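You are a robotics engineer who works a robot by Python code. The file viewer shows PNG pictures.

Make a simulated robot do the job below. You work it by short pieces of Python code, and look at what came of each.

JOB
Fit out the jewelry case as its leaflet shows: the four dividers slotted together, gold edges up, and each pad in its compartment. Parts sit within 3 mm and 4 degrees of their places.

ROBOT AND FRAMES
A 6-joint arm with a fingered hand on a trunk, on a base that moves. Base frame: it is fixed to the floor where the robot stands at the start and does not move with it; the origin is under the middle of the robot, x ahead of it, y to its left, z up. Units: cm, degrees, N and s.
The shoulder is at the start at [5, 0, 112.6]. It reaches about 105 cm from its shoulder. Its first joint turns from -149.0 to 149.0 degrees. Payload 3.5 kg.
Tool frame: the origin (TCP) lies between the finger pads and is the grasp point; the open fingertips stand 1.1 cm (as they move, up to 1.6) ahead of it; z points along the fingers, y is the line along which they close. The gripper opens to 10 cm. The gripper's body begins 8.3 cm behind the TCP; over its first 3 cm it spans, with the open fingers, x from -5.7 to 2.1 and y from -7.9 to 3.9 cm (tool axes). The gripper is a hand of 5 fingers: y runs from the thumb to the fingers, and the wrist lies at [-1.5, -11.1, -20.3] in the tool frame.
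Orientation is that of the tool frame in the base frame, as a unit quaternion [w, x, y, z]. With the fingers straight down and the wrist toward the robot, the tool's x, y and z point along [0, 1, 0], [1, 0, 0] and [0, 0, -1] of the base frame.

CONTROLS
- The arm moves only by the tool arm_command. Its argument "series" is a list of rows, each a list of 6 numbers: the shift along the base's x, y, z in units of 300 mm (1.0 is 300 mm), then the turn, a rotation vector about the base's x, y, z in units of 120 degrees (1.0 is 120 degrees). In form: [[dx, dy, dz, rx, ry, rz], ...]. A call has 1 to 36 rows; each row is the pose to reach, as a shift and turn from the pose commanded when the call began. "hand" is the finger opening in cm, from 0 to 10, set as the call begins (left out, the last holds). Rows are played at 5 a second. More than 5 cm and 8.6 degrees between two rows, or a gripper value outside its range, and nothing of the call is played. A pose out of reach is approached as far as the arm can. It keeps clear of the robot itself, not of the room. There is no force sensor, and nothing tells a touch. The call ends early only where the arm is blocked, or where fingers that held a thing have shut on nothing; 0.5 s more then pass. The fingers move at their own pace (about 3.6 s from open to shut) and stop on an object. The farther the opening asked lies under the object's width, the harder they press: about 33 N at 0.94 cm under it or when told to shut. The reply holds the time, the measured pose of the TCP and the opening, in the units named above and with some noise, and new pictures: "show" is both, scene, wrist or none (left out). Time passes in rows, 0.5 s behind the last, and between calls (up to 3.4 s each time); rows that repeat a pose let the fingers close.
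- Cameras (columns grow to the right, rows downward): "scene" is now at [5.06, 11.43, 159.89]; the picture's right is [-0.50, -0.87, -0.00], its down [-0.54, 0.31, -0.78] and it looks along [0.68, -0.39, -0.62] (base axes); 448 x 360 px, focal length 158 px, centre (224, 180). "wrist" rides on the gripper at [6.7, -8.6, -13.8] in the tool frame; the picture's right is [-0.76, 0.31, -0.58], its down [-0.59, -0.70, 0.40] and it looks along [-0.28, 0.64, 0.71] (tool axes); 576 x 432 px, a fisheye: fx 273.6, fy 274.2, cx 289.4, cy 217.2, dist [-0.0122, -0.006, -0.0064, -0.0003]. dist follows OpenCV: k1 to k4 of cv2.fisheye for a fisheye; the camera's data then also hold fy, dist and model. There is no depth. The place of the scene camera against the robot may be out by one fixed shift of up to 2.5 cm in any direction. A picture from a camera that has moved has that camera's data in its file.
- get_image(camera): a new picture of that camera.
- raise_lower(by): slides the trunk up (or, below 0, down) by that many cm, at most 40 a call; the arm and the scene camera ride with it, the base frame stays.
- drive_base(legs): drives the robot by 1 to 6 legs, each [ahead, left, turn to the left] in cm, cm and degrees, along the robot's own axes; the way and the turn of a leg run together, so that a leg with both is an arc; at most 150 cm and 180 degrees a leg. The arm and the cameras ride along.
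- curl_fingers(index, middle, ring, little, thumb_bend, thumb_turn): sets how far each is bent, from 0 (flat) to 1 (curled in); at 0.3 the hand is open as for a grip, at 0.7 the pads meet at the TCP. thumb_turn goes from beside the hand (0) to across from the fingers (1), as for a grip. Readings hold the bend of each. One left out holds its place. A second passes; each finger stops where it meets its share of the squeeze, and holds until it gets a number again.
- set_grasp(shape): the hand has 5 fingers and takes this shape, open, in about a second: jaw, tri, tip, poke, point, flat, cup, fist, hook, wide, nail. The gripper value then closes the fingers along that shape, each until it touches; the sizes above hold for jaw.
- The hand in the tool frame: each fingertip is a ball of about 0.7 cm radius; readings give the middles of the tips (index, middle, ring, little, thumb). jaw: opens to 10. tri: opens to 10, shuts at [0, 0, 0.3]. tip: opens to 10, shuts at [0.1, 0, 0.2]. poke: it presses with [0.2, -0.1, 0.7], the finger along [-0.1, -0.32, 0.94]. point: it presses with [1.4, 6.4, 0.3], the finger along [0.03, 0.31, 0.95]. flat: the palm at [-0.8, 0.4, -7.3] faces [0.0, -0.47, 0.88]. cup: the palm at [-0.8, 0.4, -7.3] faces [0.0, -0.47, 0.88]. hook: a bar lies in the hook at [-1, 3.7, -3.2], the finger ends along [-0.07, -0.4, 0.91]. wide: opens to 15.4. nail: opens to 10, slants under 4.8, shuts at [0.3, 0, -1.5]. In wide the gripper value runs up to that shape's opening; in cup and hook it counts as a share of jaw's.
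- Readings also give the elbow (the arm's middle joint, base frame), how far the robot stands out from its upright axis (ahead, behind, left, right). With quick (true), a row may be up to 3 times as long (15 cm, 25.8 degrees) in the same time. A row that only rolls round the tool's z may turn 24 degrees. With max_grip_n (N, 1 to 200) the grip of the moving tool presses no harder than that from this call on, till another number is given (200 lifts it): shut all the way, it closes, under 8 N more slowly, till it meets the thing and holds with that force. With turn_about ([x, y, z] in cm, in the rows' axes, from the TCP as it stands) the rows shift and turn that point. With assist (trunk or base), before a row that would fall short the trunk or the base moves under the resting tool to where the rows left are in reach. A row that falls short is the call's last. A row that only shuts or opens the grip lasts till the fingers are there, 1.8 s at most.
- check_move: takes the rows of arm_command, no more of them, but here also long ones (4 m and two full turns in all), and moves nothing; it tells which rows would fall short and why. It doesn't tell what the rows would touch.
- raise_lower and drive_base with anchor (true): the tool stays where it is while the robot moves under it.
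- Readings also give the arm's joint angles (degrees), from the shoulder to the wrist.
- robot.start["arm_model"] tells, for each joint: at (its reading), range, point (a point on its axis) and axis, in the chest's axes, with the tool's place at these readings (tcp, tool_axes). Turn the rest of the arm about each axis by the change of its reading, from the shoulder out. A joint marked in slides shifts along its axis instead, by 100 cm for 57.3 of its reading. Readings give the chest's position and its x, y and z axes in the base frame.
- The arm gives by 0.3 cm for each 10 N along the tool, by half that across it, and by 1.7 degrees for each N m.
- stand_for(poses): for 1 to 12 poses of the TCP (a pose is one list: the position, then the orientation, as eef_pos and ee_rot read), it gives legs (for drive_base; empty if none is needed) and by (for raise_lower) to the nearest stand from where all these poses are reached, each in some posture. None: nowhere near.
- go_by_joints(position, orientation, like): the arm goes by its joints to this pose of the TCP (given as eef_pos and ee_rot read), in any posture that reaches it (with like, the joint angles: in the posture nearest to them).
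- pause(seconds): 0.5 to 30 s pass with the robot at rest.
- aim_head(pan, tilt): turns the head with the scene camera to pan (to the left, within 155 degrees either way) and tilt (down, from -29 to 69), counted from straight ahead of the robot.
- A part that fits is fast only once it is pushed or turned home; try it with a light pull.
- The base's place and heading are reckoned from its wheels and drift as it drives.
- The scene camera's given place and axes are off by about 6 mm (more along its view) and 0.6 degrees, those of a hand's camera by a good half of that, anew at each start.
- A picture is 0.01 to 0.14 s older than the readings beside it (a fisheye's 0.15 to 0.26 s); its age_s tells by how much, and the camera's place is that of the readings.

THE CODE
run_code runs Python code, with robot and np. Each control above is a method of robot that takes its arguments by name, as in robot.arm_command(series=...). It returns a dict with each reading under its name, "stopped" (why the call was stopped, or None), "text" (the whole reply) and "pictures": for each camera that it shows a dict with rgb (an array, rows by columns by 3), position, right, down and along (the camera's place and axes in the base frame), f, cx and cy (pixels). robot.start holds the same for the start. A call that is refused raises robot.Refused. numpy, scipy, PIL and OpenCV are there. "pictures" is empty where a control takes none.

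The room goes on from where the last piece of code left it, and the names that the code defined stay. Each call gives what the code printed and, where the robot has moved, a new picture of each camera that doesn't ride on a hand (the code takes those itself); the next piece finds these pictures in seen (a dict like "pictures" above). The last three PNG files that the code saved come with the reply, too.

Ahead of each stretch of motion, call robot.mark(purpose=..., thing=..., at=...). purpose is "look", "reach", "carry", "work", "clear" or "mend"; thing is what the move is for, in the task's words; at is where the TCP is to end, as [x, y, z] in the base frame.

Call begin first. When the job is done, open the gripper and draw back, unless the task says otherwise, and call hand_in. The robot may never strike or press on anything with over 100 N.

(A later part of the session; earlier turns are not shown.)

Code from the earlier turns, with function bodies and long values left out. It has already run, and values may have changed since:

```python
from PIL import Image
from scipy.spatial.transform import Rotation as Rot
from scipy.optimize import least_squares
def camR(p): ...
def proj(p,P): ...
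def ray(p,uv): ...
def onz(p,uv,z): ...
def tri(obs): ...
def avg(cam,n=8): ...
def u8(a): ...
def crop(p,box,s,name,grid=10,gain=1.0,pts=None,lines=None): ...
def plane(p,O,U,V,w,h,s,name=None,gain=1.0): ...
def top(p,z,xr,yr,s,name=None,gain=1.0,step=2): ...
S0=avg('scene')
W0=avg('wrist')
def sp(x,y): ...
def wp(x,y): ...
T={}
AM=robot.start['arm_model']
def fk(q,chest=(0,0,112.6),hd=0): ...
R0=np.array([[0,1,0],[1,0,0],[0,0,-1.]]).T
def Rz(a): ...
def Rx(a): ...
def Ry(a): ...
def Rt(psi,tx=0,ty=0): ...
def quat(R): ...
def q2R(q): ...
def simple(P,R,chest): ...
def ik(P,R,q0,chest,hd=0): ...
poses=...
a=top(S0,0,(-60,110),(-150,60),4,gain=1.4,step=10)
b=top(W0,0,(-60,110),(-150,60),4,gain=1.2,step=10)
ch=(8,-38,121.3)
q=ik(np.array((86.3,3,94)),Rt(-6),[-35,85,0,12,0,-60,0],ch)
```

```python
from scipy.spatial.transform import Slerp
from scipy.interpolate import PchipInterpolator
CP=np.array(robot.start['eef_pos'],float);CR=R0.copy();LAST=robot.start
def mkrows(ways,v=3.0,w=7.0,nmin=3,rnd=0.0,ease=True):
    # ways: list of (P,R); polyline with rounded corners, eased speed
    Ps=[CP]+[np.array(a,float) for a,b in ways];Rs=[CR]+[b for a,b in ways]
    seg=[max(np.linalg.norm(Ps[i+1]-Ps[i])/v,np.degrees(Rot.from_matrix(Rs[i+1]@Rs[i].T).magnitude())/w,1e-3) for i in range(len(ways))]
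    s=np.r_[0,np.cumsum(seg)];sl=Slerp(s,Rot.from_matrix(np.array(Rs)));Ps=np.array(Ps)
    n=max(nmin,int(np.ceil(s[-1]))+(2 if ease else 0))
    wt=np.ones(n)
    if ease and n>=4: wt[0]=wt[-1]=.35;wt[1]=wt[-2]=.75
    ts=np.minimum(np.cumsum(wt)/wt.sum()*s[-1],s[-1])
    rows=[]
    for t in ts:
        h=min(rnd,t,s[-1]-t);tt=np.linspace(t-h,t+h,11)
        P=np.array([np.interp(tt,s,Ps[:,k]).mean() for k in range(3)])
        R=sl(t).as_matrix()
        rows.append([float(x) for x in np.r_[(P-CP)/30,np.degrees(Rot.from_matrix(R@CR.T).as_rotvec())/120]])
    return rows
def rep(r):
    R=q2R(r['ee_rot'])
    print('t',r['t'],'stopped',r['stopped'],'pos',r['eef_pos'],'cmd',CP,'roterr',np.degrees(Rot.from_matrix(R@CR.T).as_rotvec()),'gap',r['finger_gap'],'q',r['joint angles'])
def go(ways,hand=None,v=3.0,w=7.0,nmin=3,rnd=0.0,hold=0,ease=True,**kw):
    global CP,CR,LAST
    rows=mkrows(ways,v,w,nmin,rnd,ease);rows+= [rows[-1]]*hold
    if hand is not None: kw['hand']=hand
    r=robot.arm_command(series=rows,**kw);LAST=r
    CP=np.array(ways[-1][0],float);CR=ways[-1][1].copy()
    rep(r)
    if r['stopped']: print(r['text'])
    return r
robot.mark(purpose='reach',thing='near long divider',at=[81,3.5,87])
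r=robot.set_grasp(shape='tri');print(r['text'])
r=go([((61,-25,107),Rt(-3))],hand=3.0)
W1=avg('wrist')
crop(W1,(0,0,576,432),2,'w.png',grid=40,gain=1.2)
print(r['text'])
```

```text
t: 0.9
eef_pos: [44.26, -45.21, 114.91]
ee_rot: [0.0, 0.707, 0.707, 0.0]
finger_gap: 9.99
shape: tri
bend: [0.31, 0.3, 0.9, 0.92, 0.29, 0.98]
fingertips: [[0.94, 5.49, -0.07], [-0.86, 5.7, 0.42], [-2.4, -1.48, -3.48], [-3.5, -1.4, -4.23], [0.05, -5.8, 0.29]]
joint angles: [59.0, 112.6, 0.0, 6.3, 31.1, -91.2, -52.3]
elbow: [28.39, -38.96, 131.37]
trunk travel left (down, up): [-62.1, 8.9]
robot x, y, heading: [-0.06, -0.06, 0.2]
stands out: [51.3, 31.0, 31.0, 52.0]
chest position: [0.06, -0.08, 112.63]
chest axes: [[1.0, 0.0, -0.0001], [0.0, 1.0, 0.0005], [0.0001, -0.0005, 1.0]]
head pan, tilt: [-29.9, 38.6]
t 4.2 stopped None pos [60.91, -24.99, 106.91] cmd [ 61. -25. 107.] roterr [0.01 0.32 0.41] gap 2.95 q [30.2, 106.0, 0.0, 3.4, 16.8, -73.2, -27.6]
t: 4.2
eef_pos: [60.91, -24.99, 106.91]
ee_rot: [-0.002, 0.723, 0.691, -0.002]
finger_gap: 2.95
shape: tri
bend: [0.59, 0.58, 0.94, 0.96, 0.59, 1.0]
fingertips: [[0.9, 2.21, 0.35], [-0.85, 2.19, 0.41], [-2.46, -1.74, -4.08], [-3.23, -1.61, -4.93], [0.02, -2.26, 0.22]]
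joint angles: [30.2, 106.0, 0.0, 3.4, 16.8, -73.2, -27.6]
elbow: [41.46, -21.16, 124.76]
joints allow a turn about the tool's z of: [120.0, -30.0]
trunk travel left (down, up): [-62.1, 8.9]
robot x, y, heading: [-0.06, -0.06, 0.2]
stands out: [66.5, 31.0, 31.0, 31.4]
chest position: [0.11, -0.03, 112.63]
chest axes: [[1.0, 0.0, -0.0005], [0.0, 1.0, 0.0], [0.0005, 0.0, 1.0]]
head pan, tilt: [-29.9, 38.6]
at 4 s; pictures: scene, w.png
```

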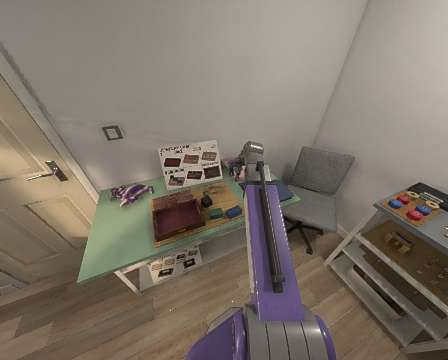

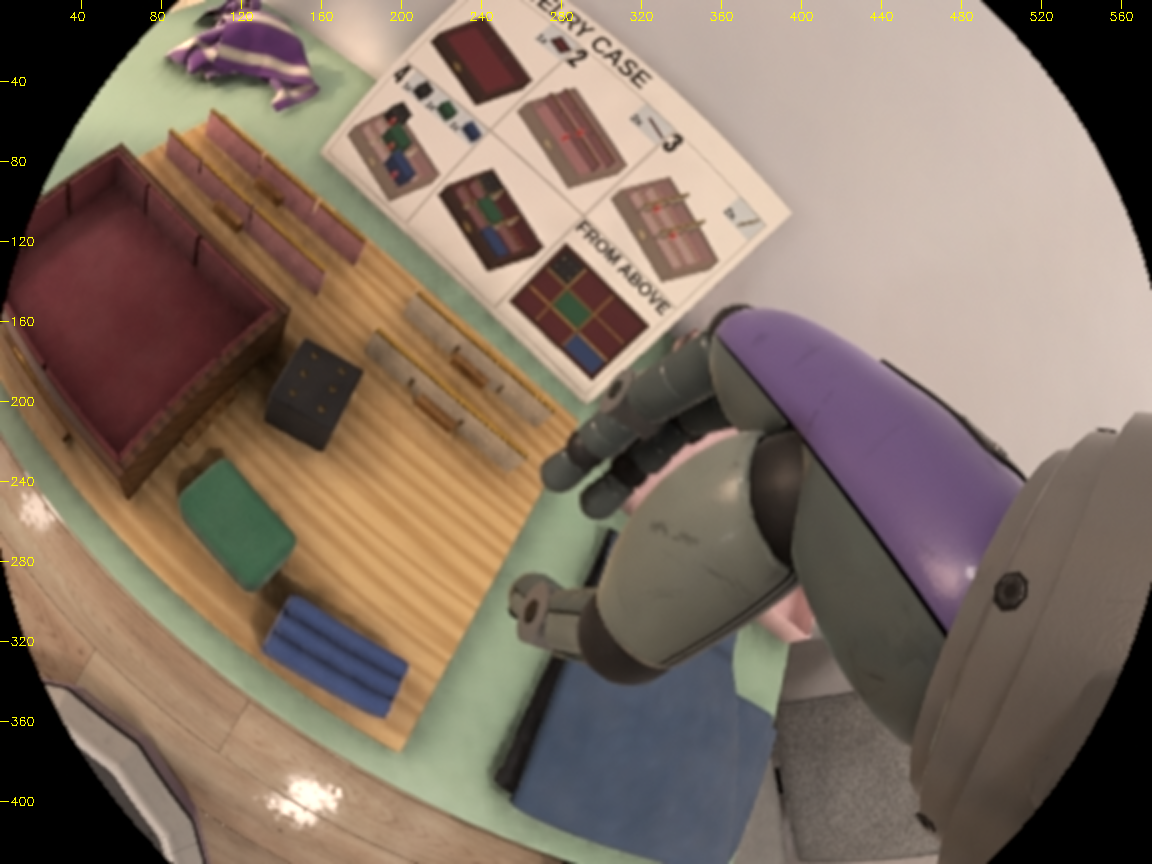

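```python
def shot(n=8):
    q=avg('wrist',n);q['r']=LAST;q['CP']=CP.copy();q['CR']=CR.copy();return q
W0['r']=robot.start;W1['r']=LAST
r=go([((68,-2,101),Rt(-6))])
W2=shot()
crop(W2,(0,0,576,432),2,'w.png',grid=40,gain=1.3)
for i in range(3):
    w=robot.get_image(camera='wrist')['pictures']['wrist'];print(w['position'].tolist(),w['along'].tolist())
```

```text
t 6.9 stopped None pos [67.94, -1.94, 101.01] cmd [ 68.  -2. 101.] roterr [ 0.    0.   -0.24] gap 2.95 q [2.5, 99.7, 0.0, 2.5, -2.5, -62.7, 4.1]
[60.1, 5.71, 114.76] [0.6074, -0.349, -0.7136]
[60.1, 5.71, 114.76] [0.6074, -0.349, -0.7136]
[60.1, 5.71, 114.76] [0.6074, -0.349, -0.7136]
at 7 s; pictures: scene, w.png
```

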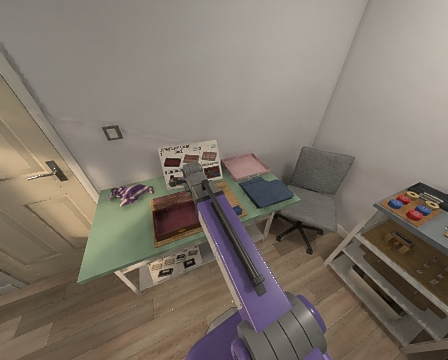

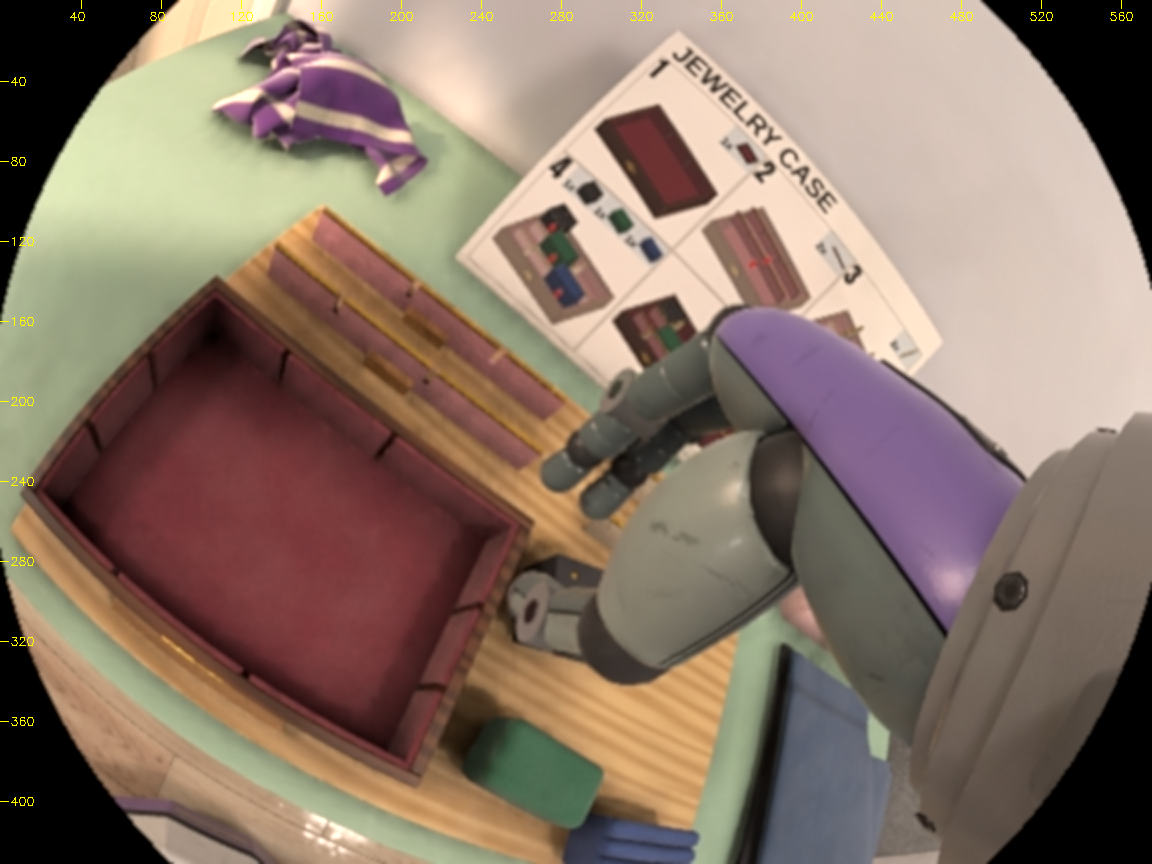

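```python
crop(W2,(0,95,220,295),6,'a.png',grid=10,gain=1.7)
crop(W2,(100,170,300,400),6,'b.png',grid=10,gain=1.7)
crop(W1,(20,45,300,255),5,'c.png',grid=10,gain=1.6)
```

```text
at 7 s; pictures: a.png, b.png, c.png
```

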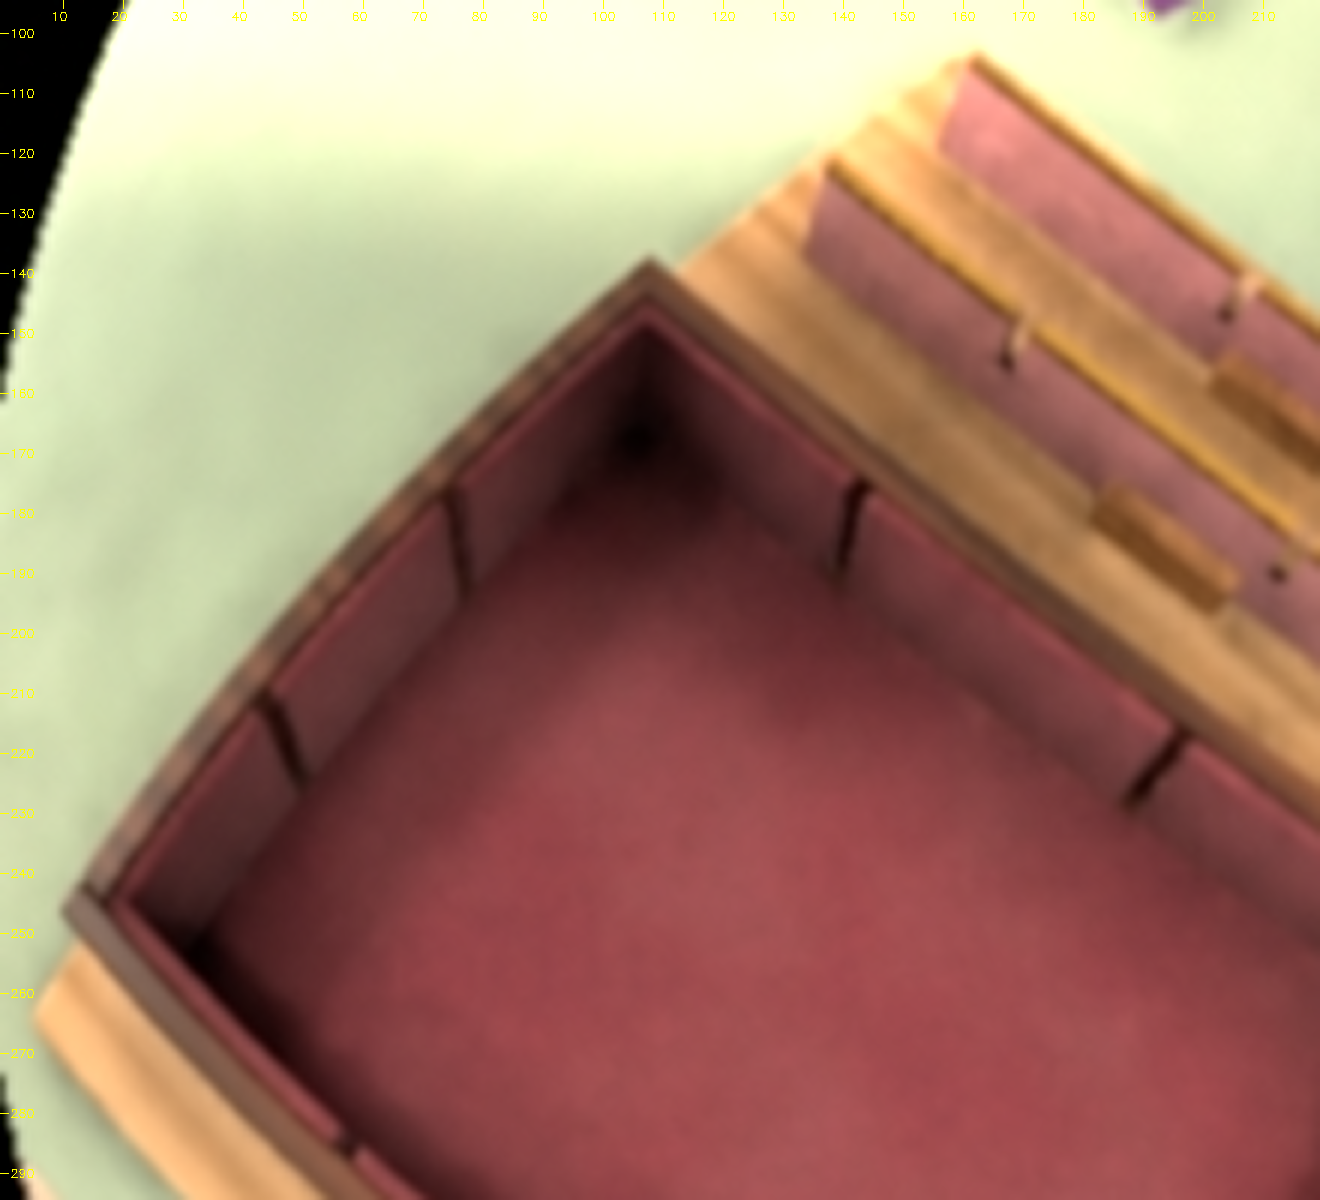

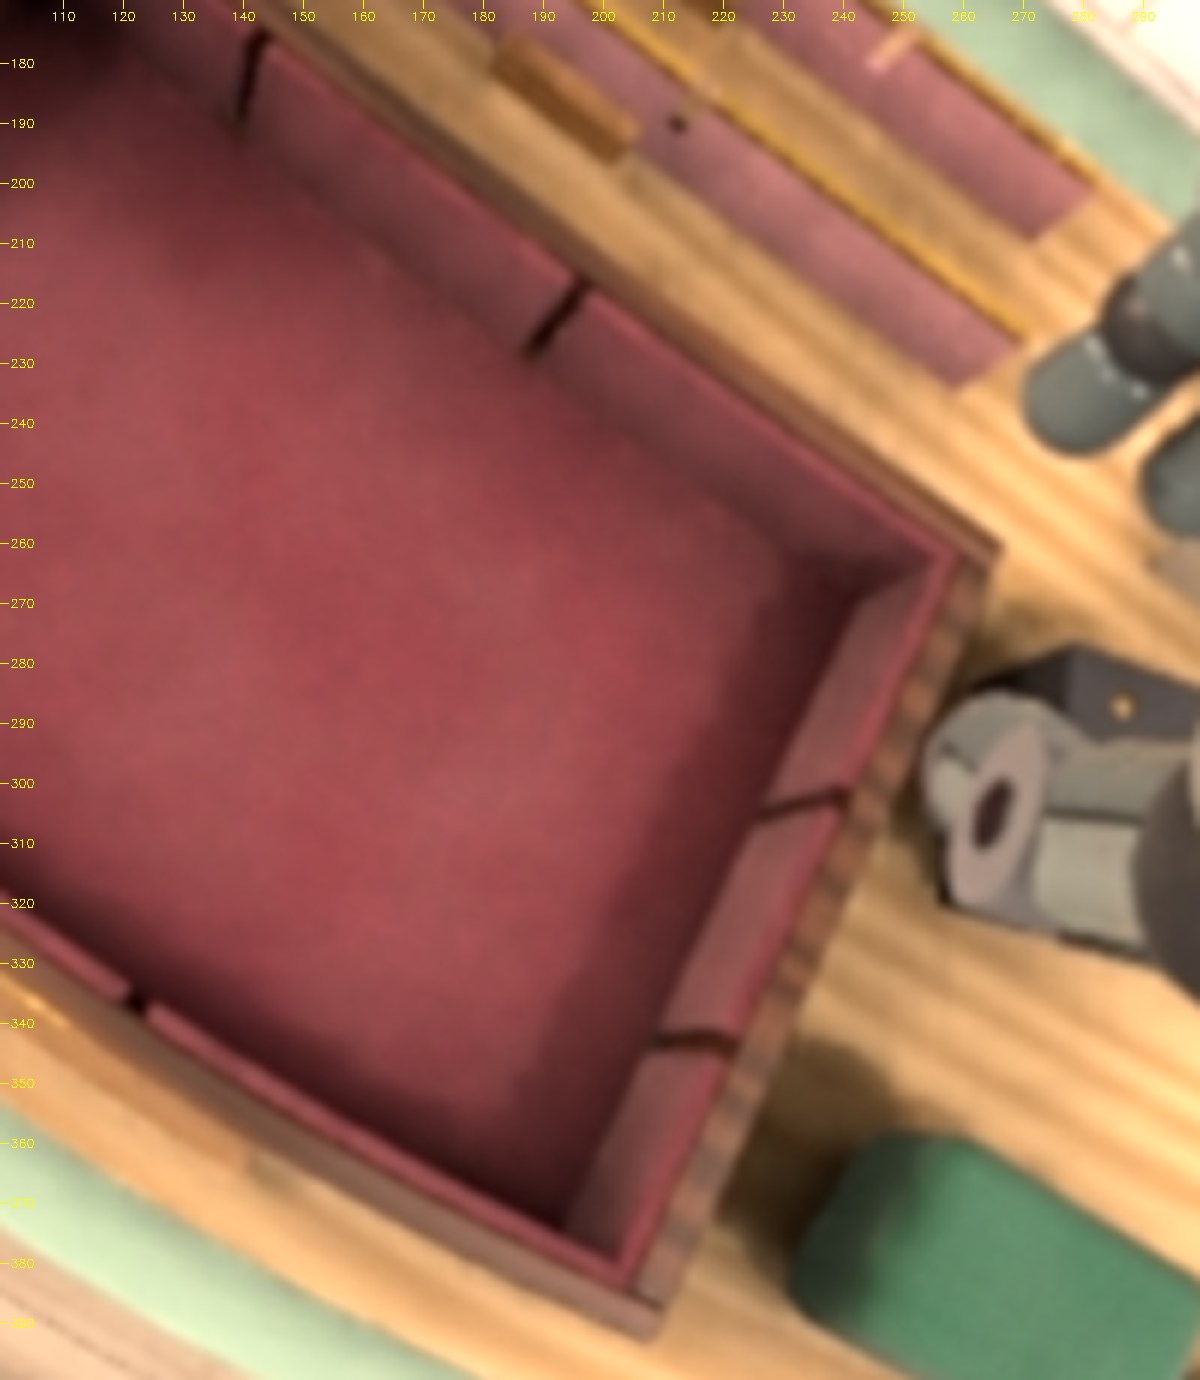

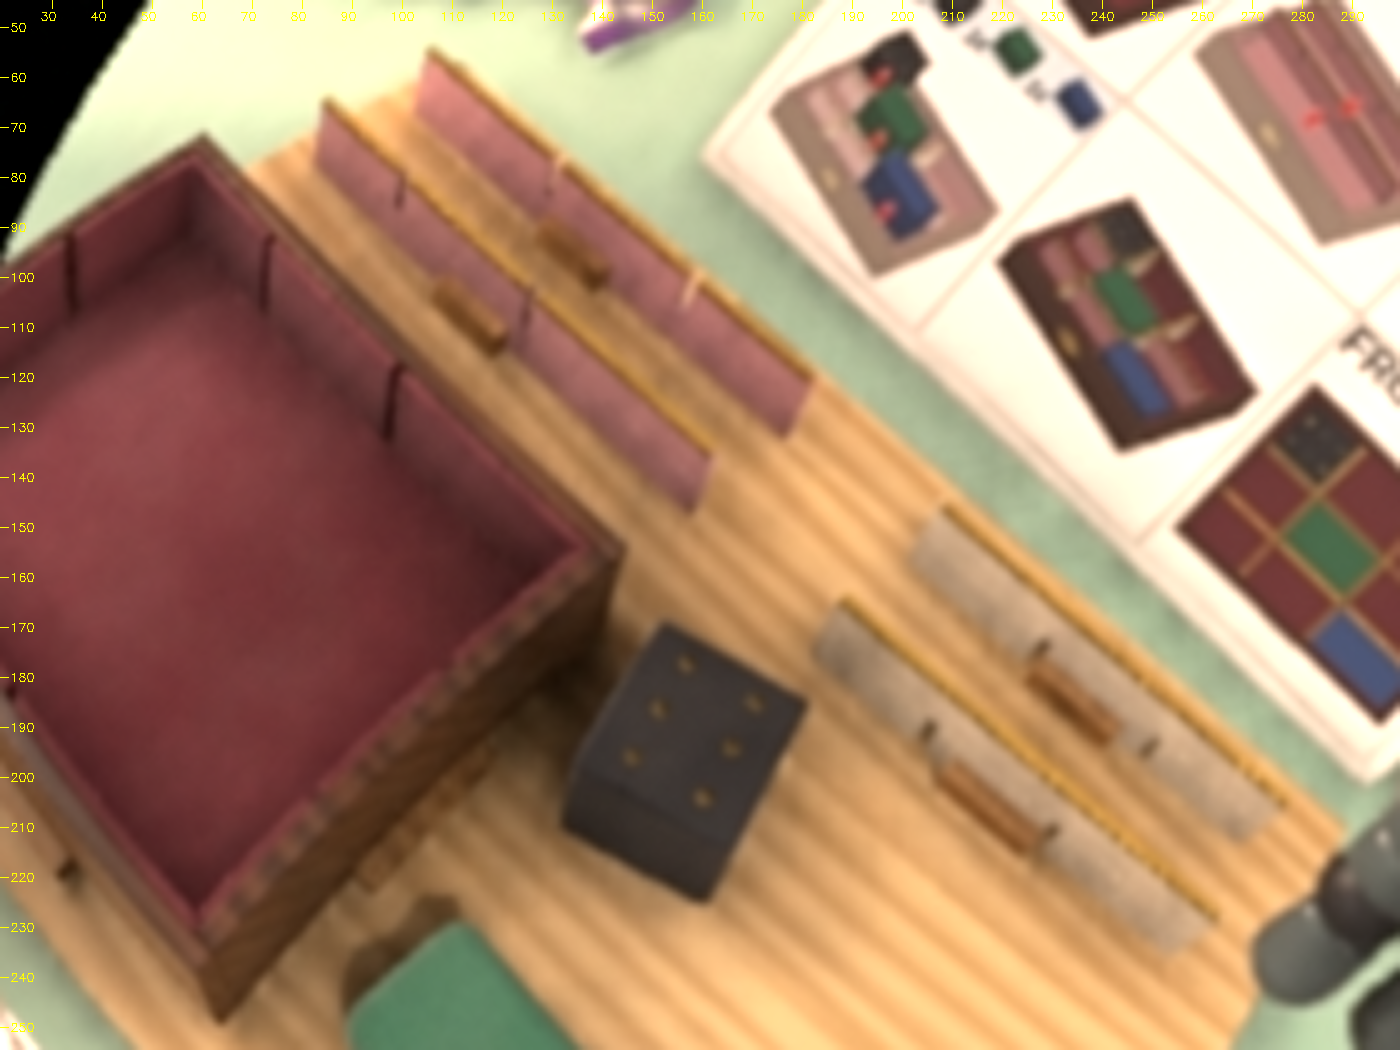

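```python
def cp(box,s): return lambda x,y:(box[0]+x/s-.5,box[1]+y/s-.5)
A=cp((0,95),6);B=cp((100,170),6);C=cp((20,45),5);D=cp((85,20),8)
F={'cBL':[(W2,A(651,255)),(W1,C(203,131)),(W0,wp(282,141))],
'cBR':[(W2,B(1005,545)),(W1,C(627,547)),(W0,wp(473,325))],
'cFR':[(W2,B(652,1344)),(W1,C(195,972))],
'cFRb':[(W1,C(221,1027)),(W0,wp(215,532))],
'gLb':[(W2,A(453,493)),(W1,C(70,230)),(W0,wp(203,181))],
'gBl':[(W2,A(862,483)),(W1,C(270,235))],
'gBr':[(W2,A(1183,735)),(W1,C(400,366))],
'L1tl':[(W2,A(833,162)),(W1,C(326,100)),(W0,D(99,101))],
'L1tr':[(W2,B(1025,338)),(W1,C(713,452)),(W0,D(466,432))],
'L1bl':[(W2,A(804,254)),(W1,C(315,163))],
'L1br':[(W2,B(958,393)),(W1,C(693,516)),(W0,D(443,519))],
'L2tl':[(W2,A(973,58)),(W1,C(431,49)),(W0,D(220,59))],
'L2tr':[(W2,B(1100,187)),(W1,C(816,375)),(W0,D(597,385))],
'L2br':[(W2,B(1033,243)),(W1,C(787,441)),(W0,D(566,462))],
'S1tl':[(W1,C(843,599)),(W0,D(585,576))],'S1tr':[(W1,C(1217,917)),(W0,D(958,922))],'S1br':[(W1,C(1171,960)),(W0,D(918,998))],
'S2tl':[(W1,C(945,507)),(W0,D(720,509))],'S2tr':[(W1,C(1287,803)),(W0,D(1086,836))],
'kBL':[(W1,C(664,620)),(W0,D(375,562))],'kBR':[(W1,C(808,703)),(W0,D(513,648))],'kFRb':[(W1,C(706,906)),(W0,D(373,858))]}
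for k,o in F.items():
    T[k],e=tri(o);print(k,T[k],e)
```

```text
cBL [79.23 18.88 86.26] [0.2, 0.5, 0.2]
cBR [76.34 -7.02 86.21] [0.8, 1.3, 0.7]
cFR [58.34 -5.14 85.77] [0.2, 0.2]
cFRb [58.12 -5.58 82.52] [0.1, 0.1]
gLb [72.23 18.58 86.46] [0.1, 0.2, 0.1]
gBl [77.59 11.85 86.08] [0.3, 0.2]
gBr [76.77  3.48 85.88] [0.0, 0.0]
L1tl [85.02 17.7  85.08] [0.3, 0.9, 0.5]
L1tr [82.34 -6.47 84.97] [1.1, 0.9, 0.9]
L1bl [85.11 17.97 81.35] [0.2, 0.1]
L1br [82.33 -6.62 81.45] [1.0, 0.8, 0.8]
L2tl [90.51 17.13 85.08] [0.7, 0.6, 0.6]
L2tr [88.01 -7.15 84.8 ] [1.4, 0.4, 0.6]
L2br [87.82 -7.2  81.45] [0.8, 0.8, 0.8]
S1tl [ 80.46 -13.56  85.13] [0.7, 0.5]
S1tr [ 78.55 -29.66  85.24] [0.4, 0.3]
S1br [ 78.2  -29.8   82.11] [0.7, 0.5]
S2tl [ 86.19 -14.25  85.32] [0.5, 0.4]
S2tr [ 84.67 -30.42  85.08] [0.7, 0.6]
kBL [74.97 -9.73 86.24] [0.1, 0.1]
kBR [ 75.68 -14.81  86.1 ] [0.2, 0.1]
kFRb [ 70.11 -15.59  82.25] [0.3, 0.2]
at 7 s; pictures: none, as the robot has not moved
```

```python
r=robot.drive_base(legs=[[8,-32,0]],anchor=True);print(r['text'])
r=robot.raise_lower(by=8.5,anchor=True);print(r['text']);LAST=r;rep(r)
W3=shot()
crop(W3,(0,0,576,432),2,'w.png',grid=40,gain=1.3)
print(W3['position'],W2['position'])
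```

```text
t: 14.1
eef_pos: [67.68, -1.6, 101.22]
ee_rot: [-0.001, 0.743, 0.67, 0.001]
finger_gap: 2.95
shape: tri
bend: [0.59, 0.58, 0.94, 0.96, 0.59, 1.0]
fingertips: [[0.9, 2.21, 0.35], [-0.85, 2.19, 0.41], [-2.46, -1.74, -4.08], [-3.23, -1.61, -4.93], [0.02, -2.26, 0.22]]
joint angles: [-34.2, 99.5, 0.0, 3.1, -24.3, -71.3, 42.4]
elbow: [48.29, -7.56, 119.81]
trunk travel left (down, up): [-62.1, 8.9]
robot x, y, heading: [8.1, -31.74, 0.2]
stands out: [65.5, 32.5, 39.7, 31.0]
chest position: [8.17, -31.88, 112.61]
chest axes: [[1.0, 0.0057, -0.0005], [-0.0057, 1.0, -0.0011], [0.0005, 0.0011, 1.0]]
head pan, tilt: [-29.9, 38.6]
t: 16.2
eef_pos: [67.65, -1.46, 101.02]
ee_rot: [-0.001, 0.743, 0.67, 0.001]
finger_gap: 2.95
shape: tri
bend: [0.59, 0.58, 0.94, 0.96, 0.59, 1.0]
fingertips: [[0.9, 2.21, 0.35], [-0.85, 2.19, 0.41], [-2.46, -1.74, -4.08], [-3.23, -1.61, -4.93], [0.02, -2.26, 0.22]]
joint angles: [-34.2, 90.6, 0.0, 2.7, -25.8, -63.2, 46.5]
elbow: [48.06, -7.76, 121.56]
trunk travel left (down, up): [-70.6, 0.4]
robot x, y, heading: [8.1, -31.73, 0.2]
stands out: [65.4, 32.6, 39.7, 31.0]
chest position: [8.06, -31.79, 120.88]
chest axes: [[1.0, 0.0057, -0.0005], [-0.0057, 1.0, -0.0014], [0.0005, 0.0014, 1.0]]
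head pan, tilt: [-29.9, 38.6]
t 16.2 stopped None pos [67.65, -1.46, 101.02] cmd [ 68.  -2. 101.] roterr [ 0.16 -0.01  0.09] gap 2.95 q [-34.2, 90.6, 0.0, 2.7, -25.8, -63.2, 46.5]
[ 59.72   6.02 114.64] [ 60.1    5.71 114.76]
at 16 s; pictures: scene, w.png
```

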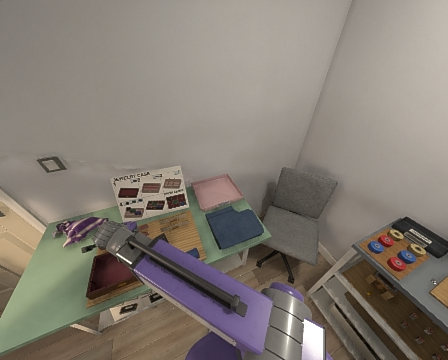

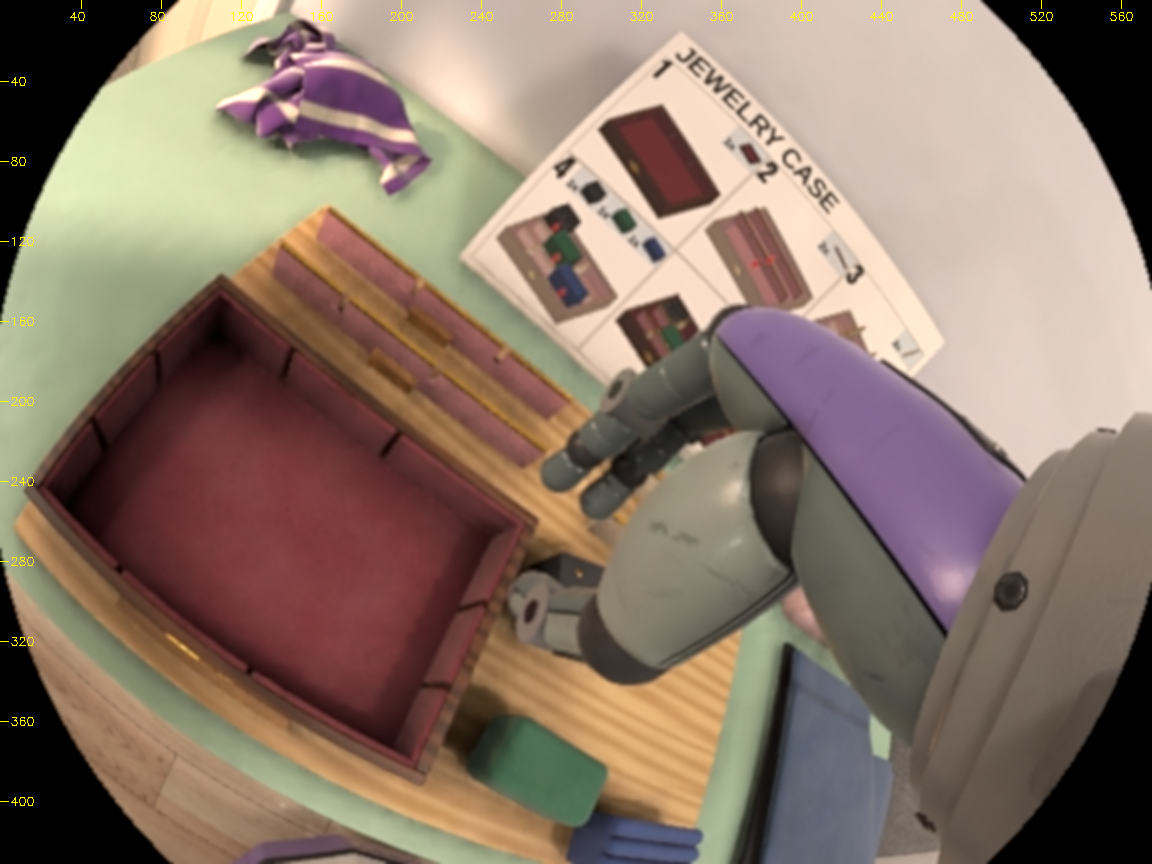

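```python
CP=np.array([67.65,-1.55,100.95])
robot.mark(purpose='reach',thing='near long divider',at=[83.6,5.7,84.6])
r=go([((80,4.6,93),Rt(-6.2)),((83.6,5.7,88.5),Rt(-6.3))],hand=2.0,rnd=1.0)
W4=shot()
crop(W4,(0,0,576,432),2,'w.png',grid=40,gain=1.3)
print(r['fingertips'])
for W in (W0,W1,W2,W3,W4):
    R=q2R(W['r']['ee_rot']);print(R.T@(W['position']-np.array(W['r']['eef_pos'])),np.degrees(Rot.from_matrix(R.T@camR(W)).as_rotvec()))
```

```text
t 19.2 stopped None pos [83.82, 5.65, 88.86] cmd [83.6  5.7 88.5] roterr [-0.08  0.09  0.46] gap 2.04 q [-31.6, 80.5, 0.0, 13.2, -27.4, -53.0, 49.1]
[[0.86, 1.67, 0.45], [-0.95, 1.69, 0.48], [-2.46, -1.74, -4.08], [-3.23, -1.61, -4.93], [-0.04, -1.81, 0.3]]
[  6.7   -8.63 -13.96] [-37.71  45.5  138.87]
[  6.72  -8.54 -13.88] [-37.69  45.51 138.83]
[  6.75  -8.62 -13.75] [-37.45  45.57 138.85]
[  6.66  -8.66 -13.6 ] [-37.72  45.5  138.65]
[  6.74  -8.73 -13.65] [-37.5   45.72 138.95]
at 19 s; pictures: scene, w.png
```

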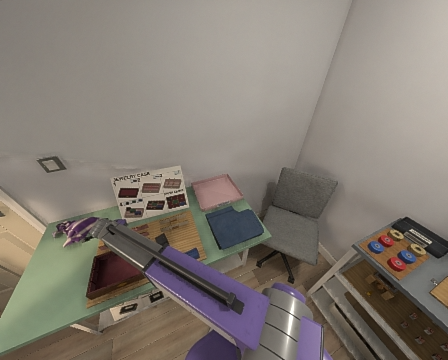

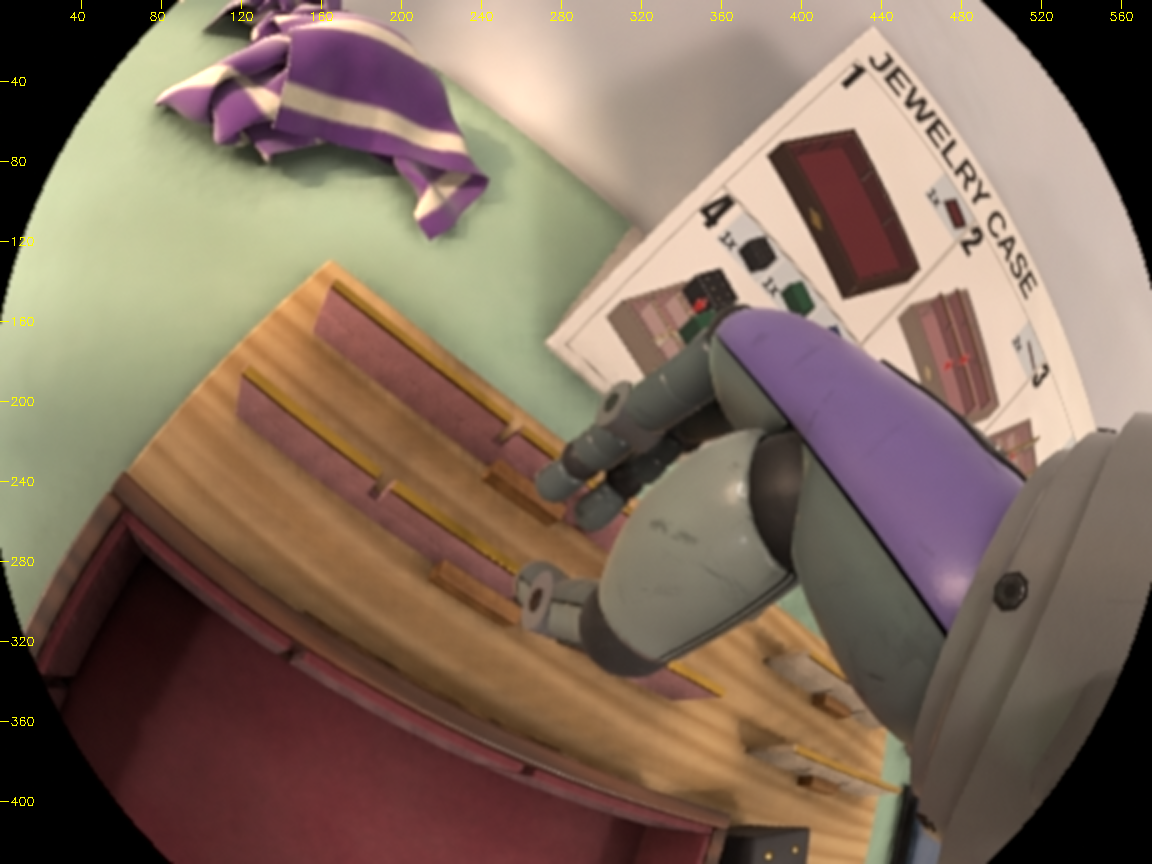

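```python
crop(W4,(105,130,285,320),7,'a.png',grid=10,gain=1.4)
crop(W4,(10,225,170,365),8,'b.png',grid=10,gain=2.0)
crop(W4,(240,300,460,432),6,'c.png',grid=10,gain=1.5)
```

```text
at 19 s; pictures: a.png, b.png, c.png
```

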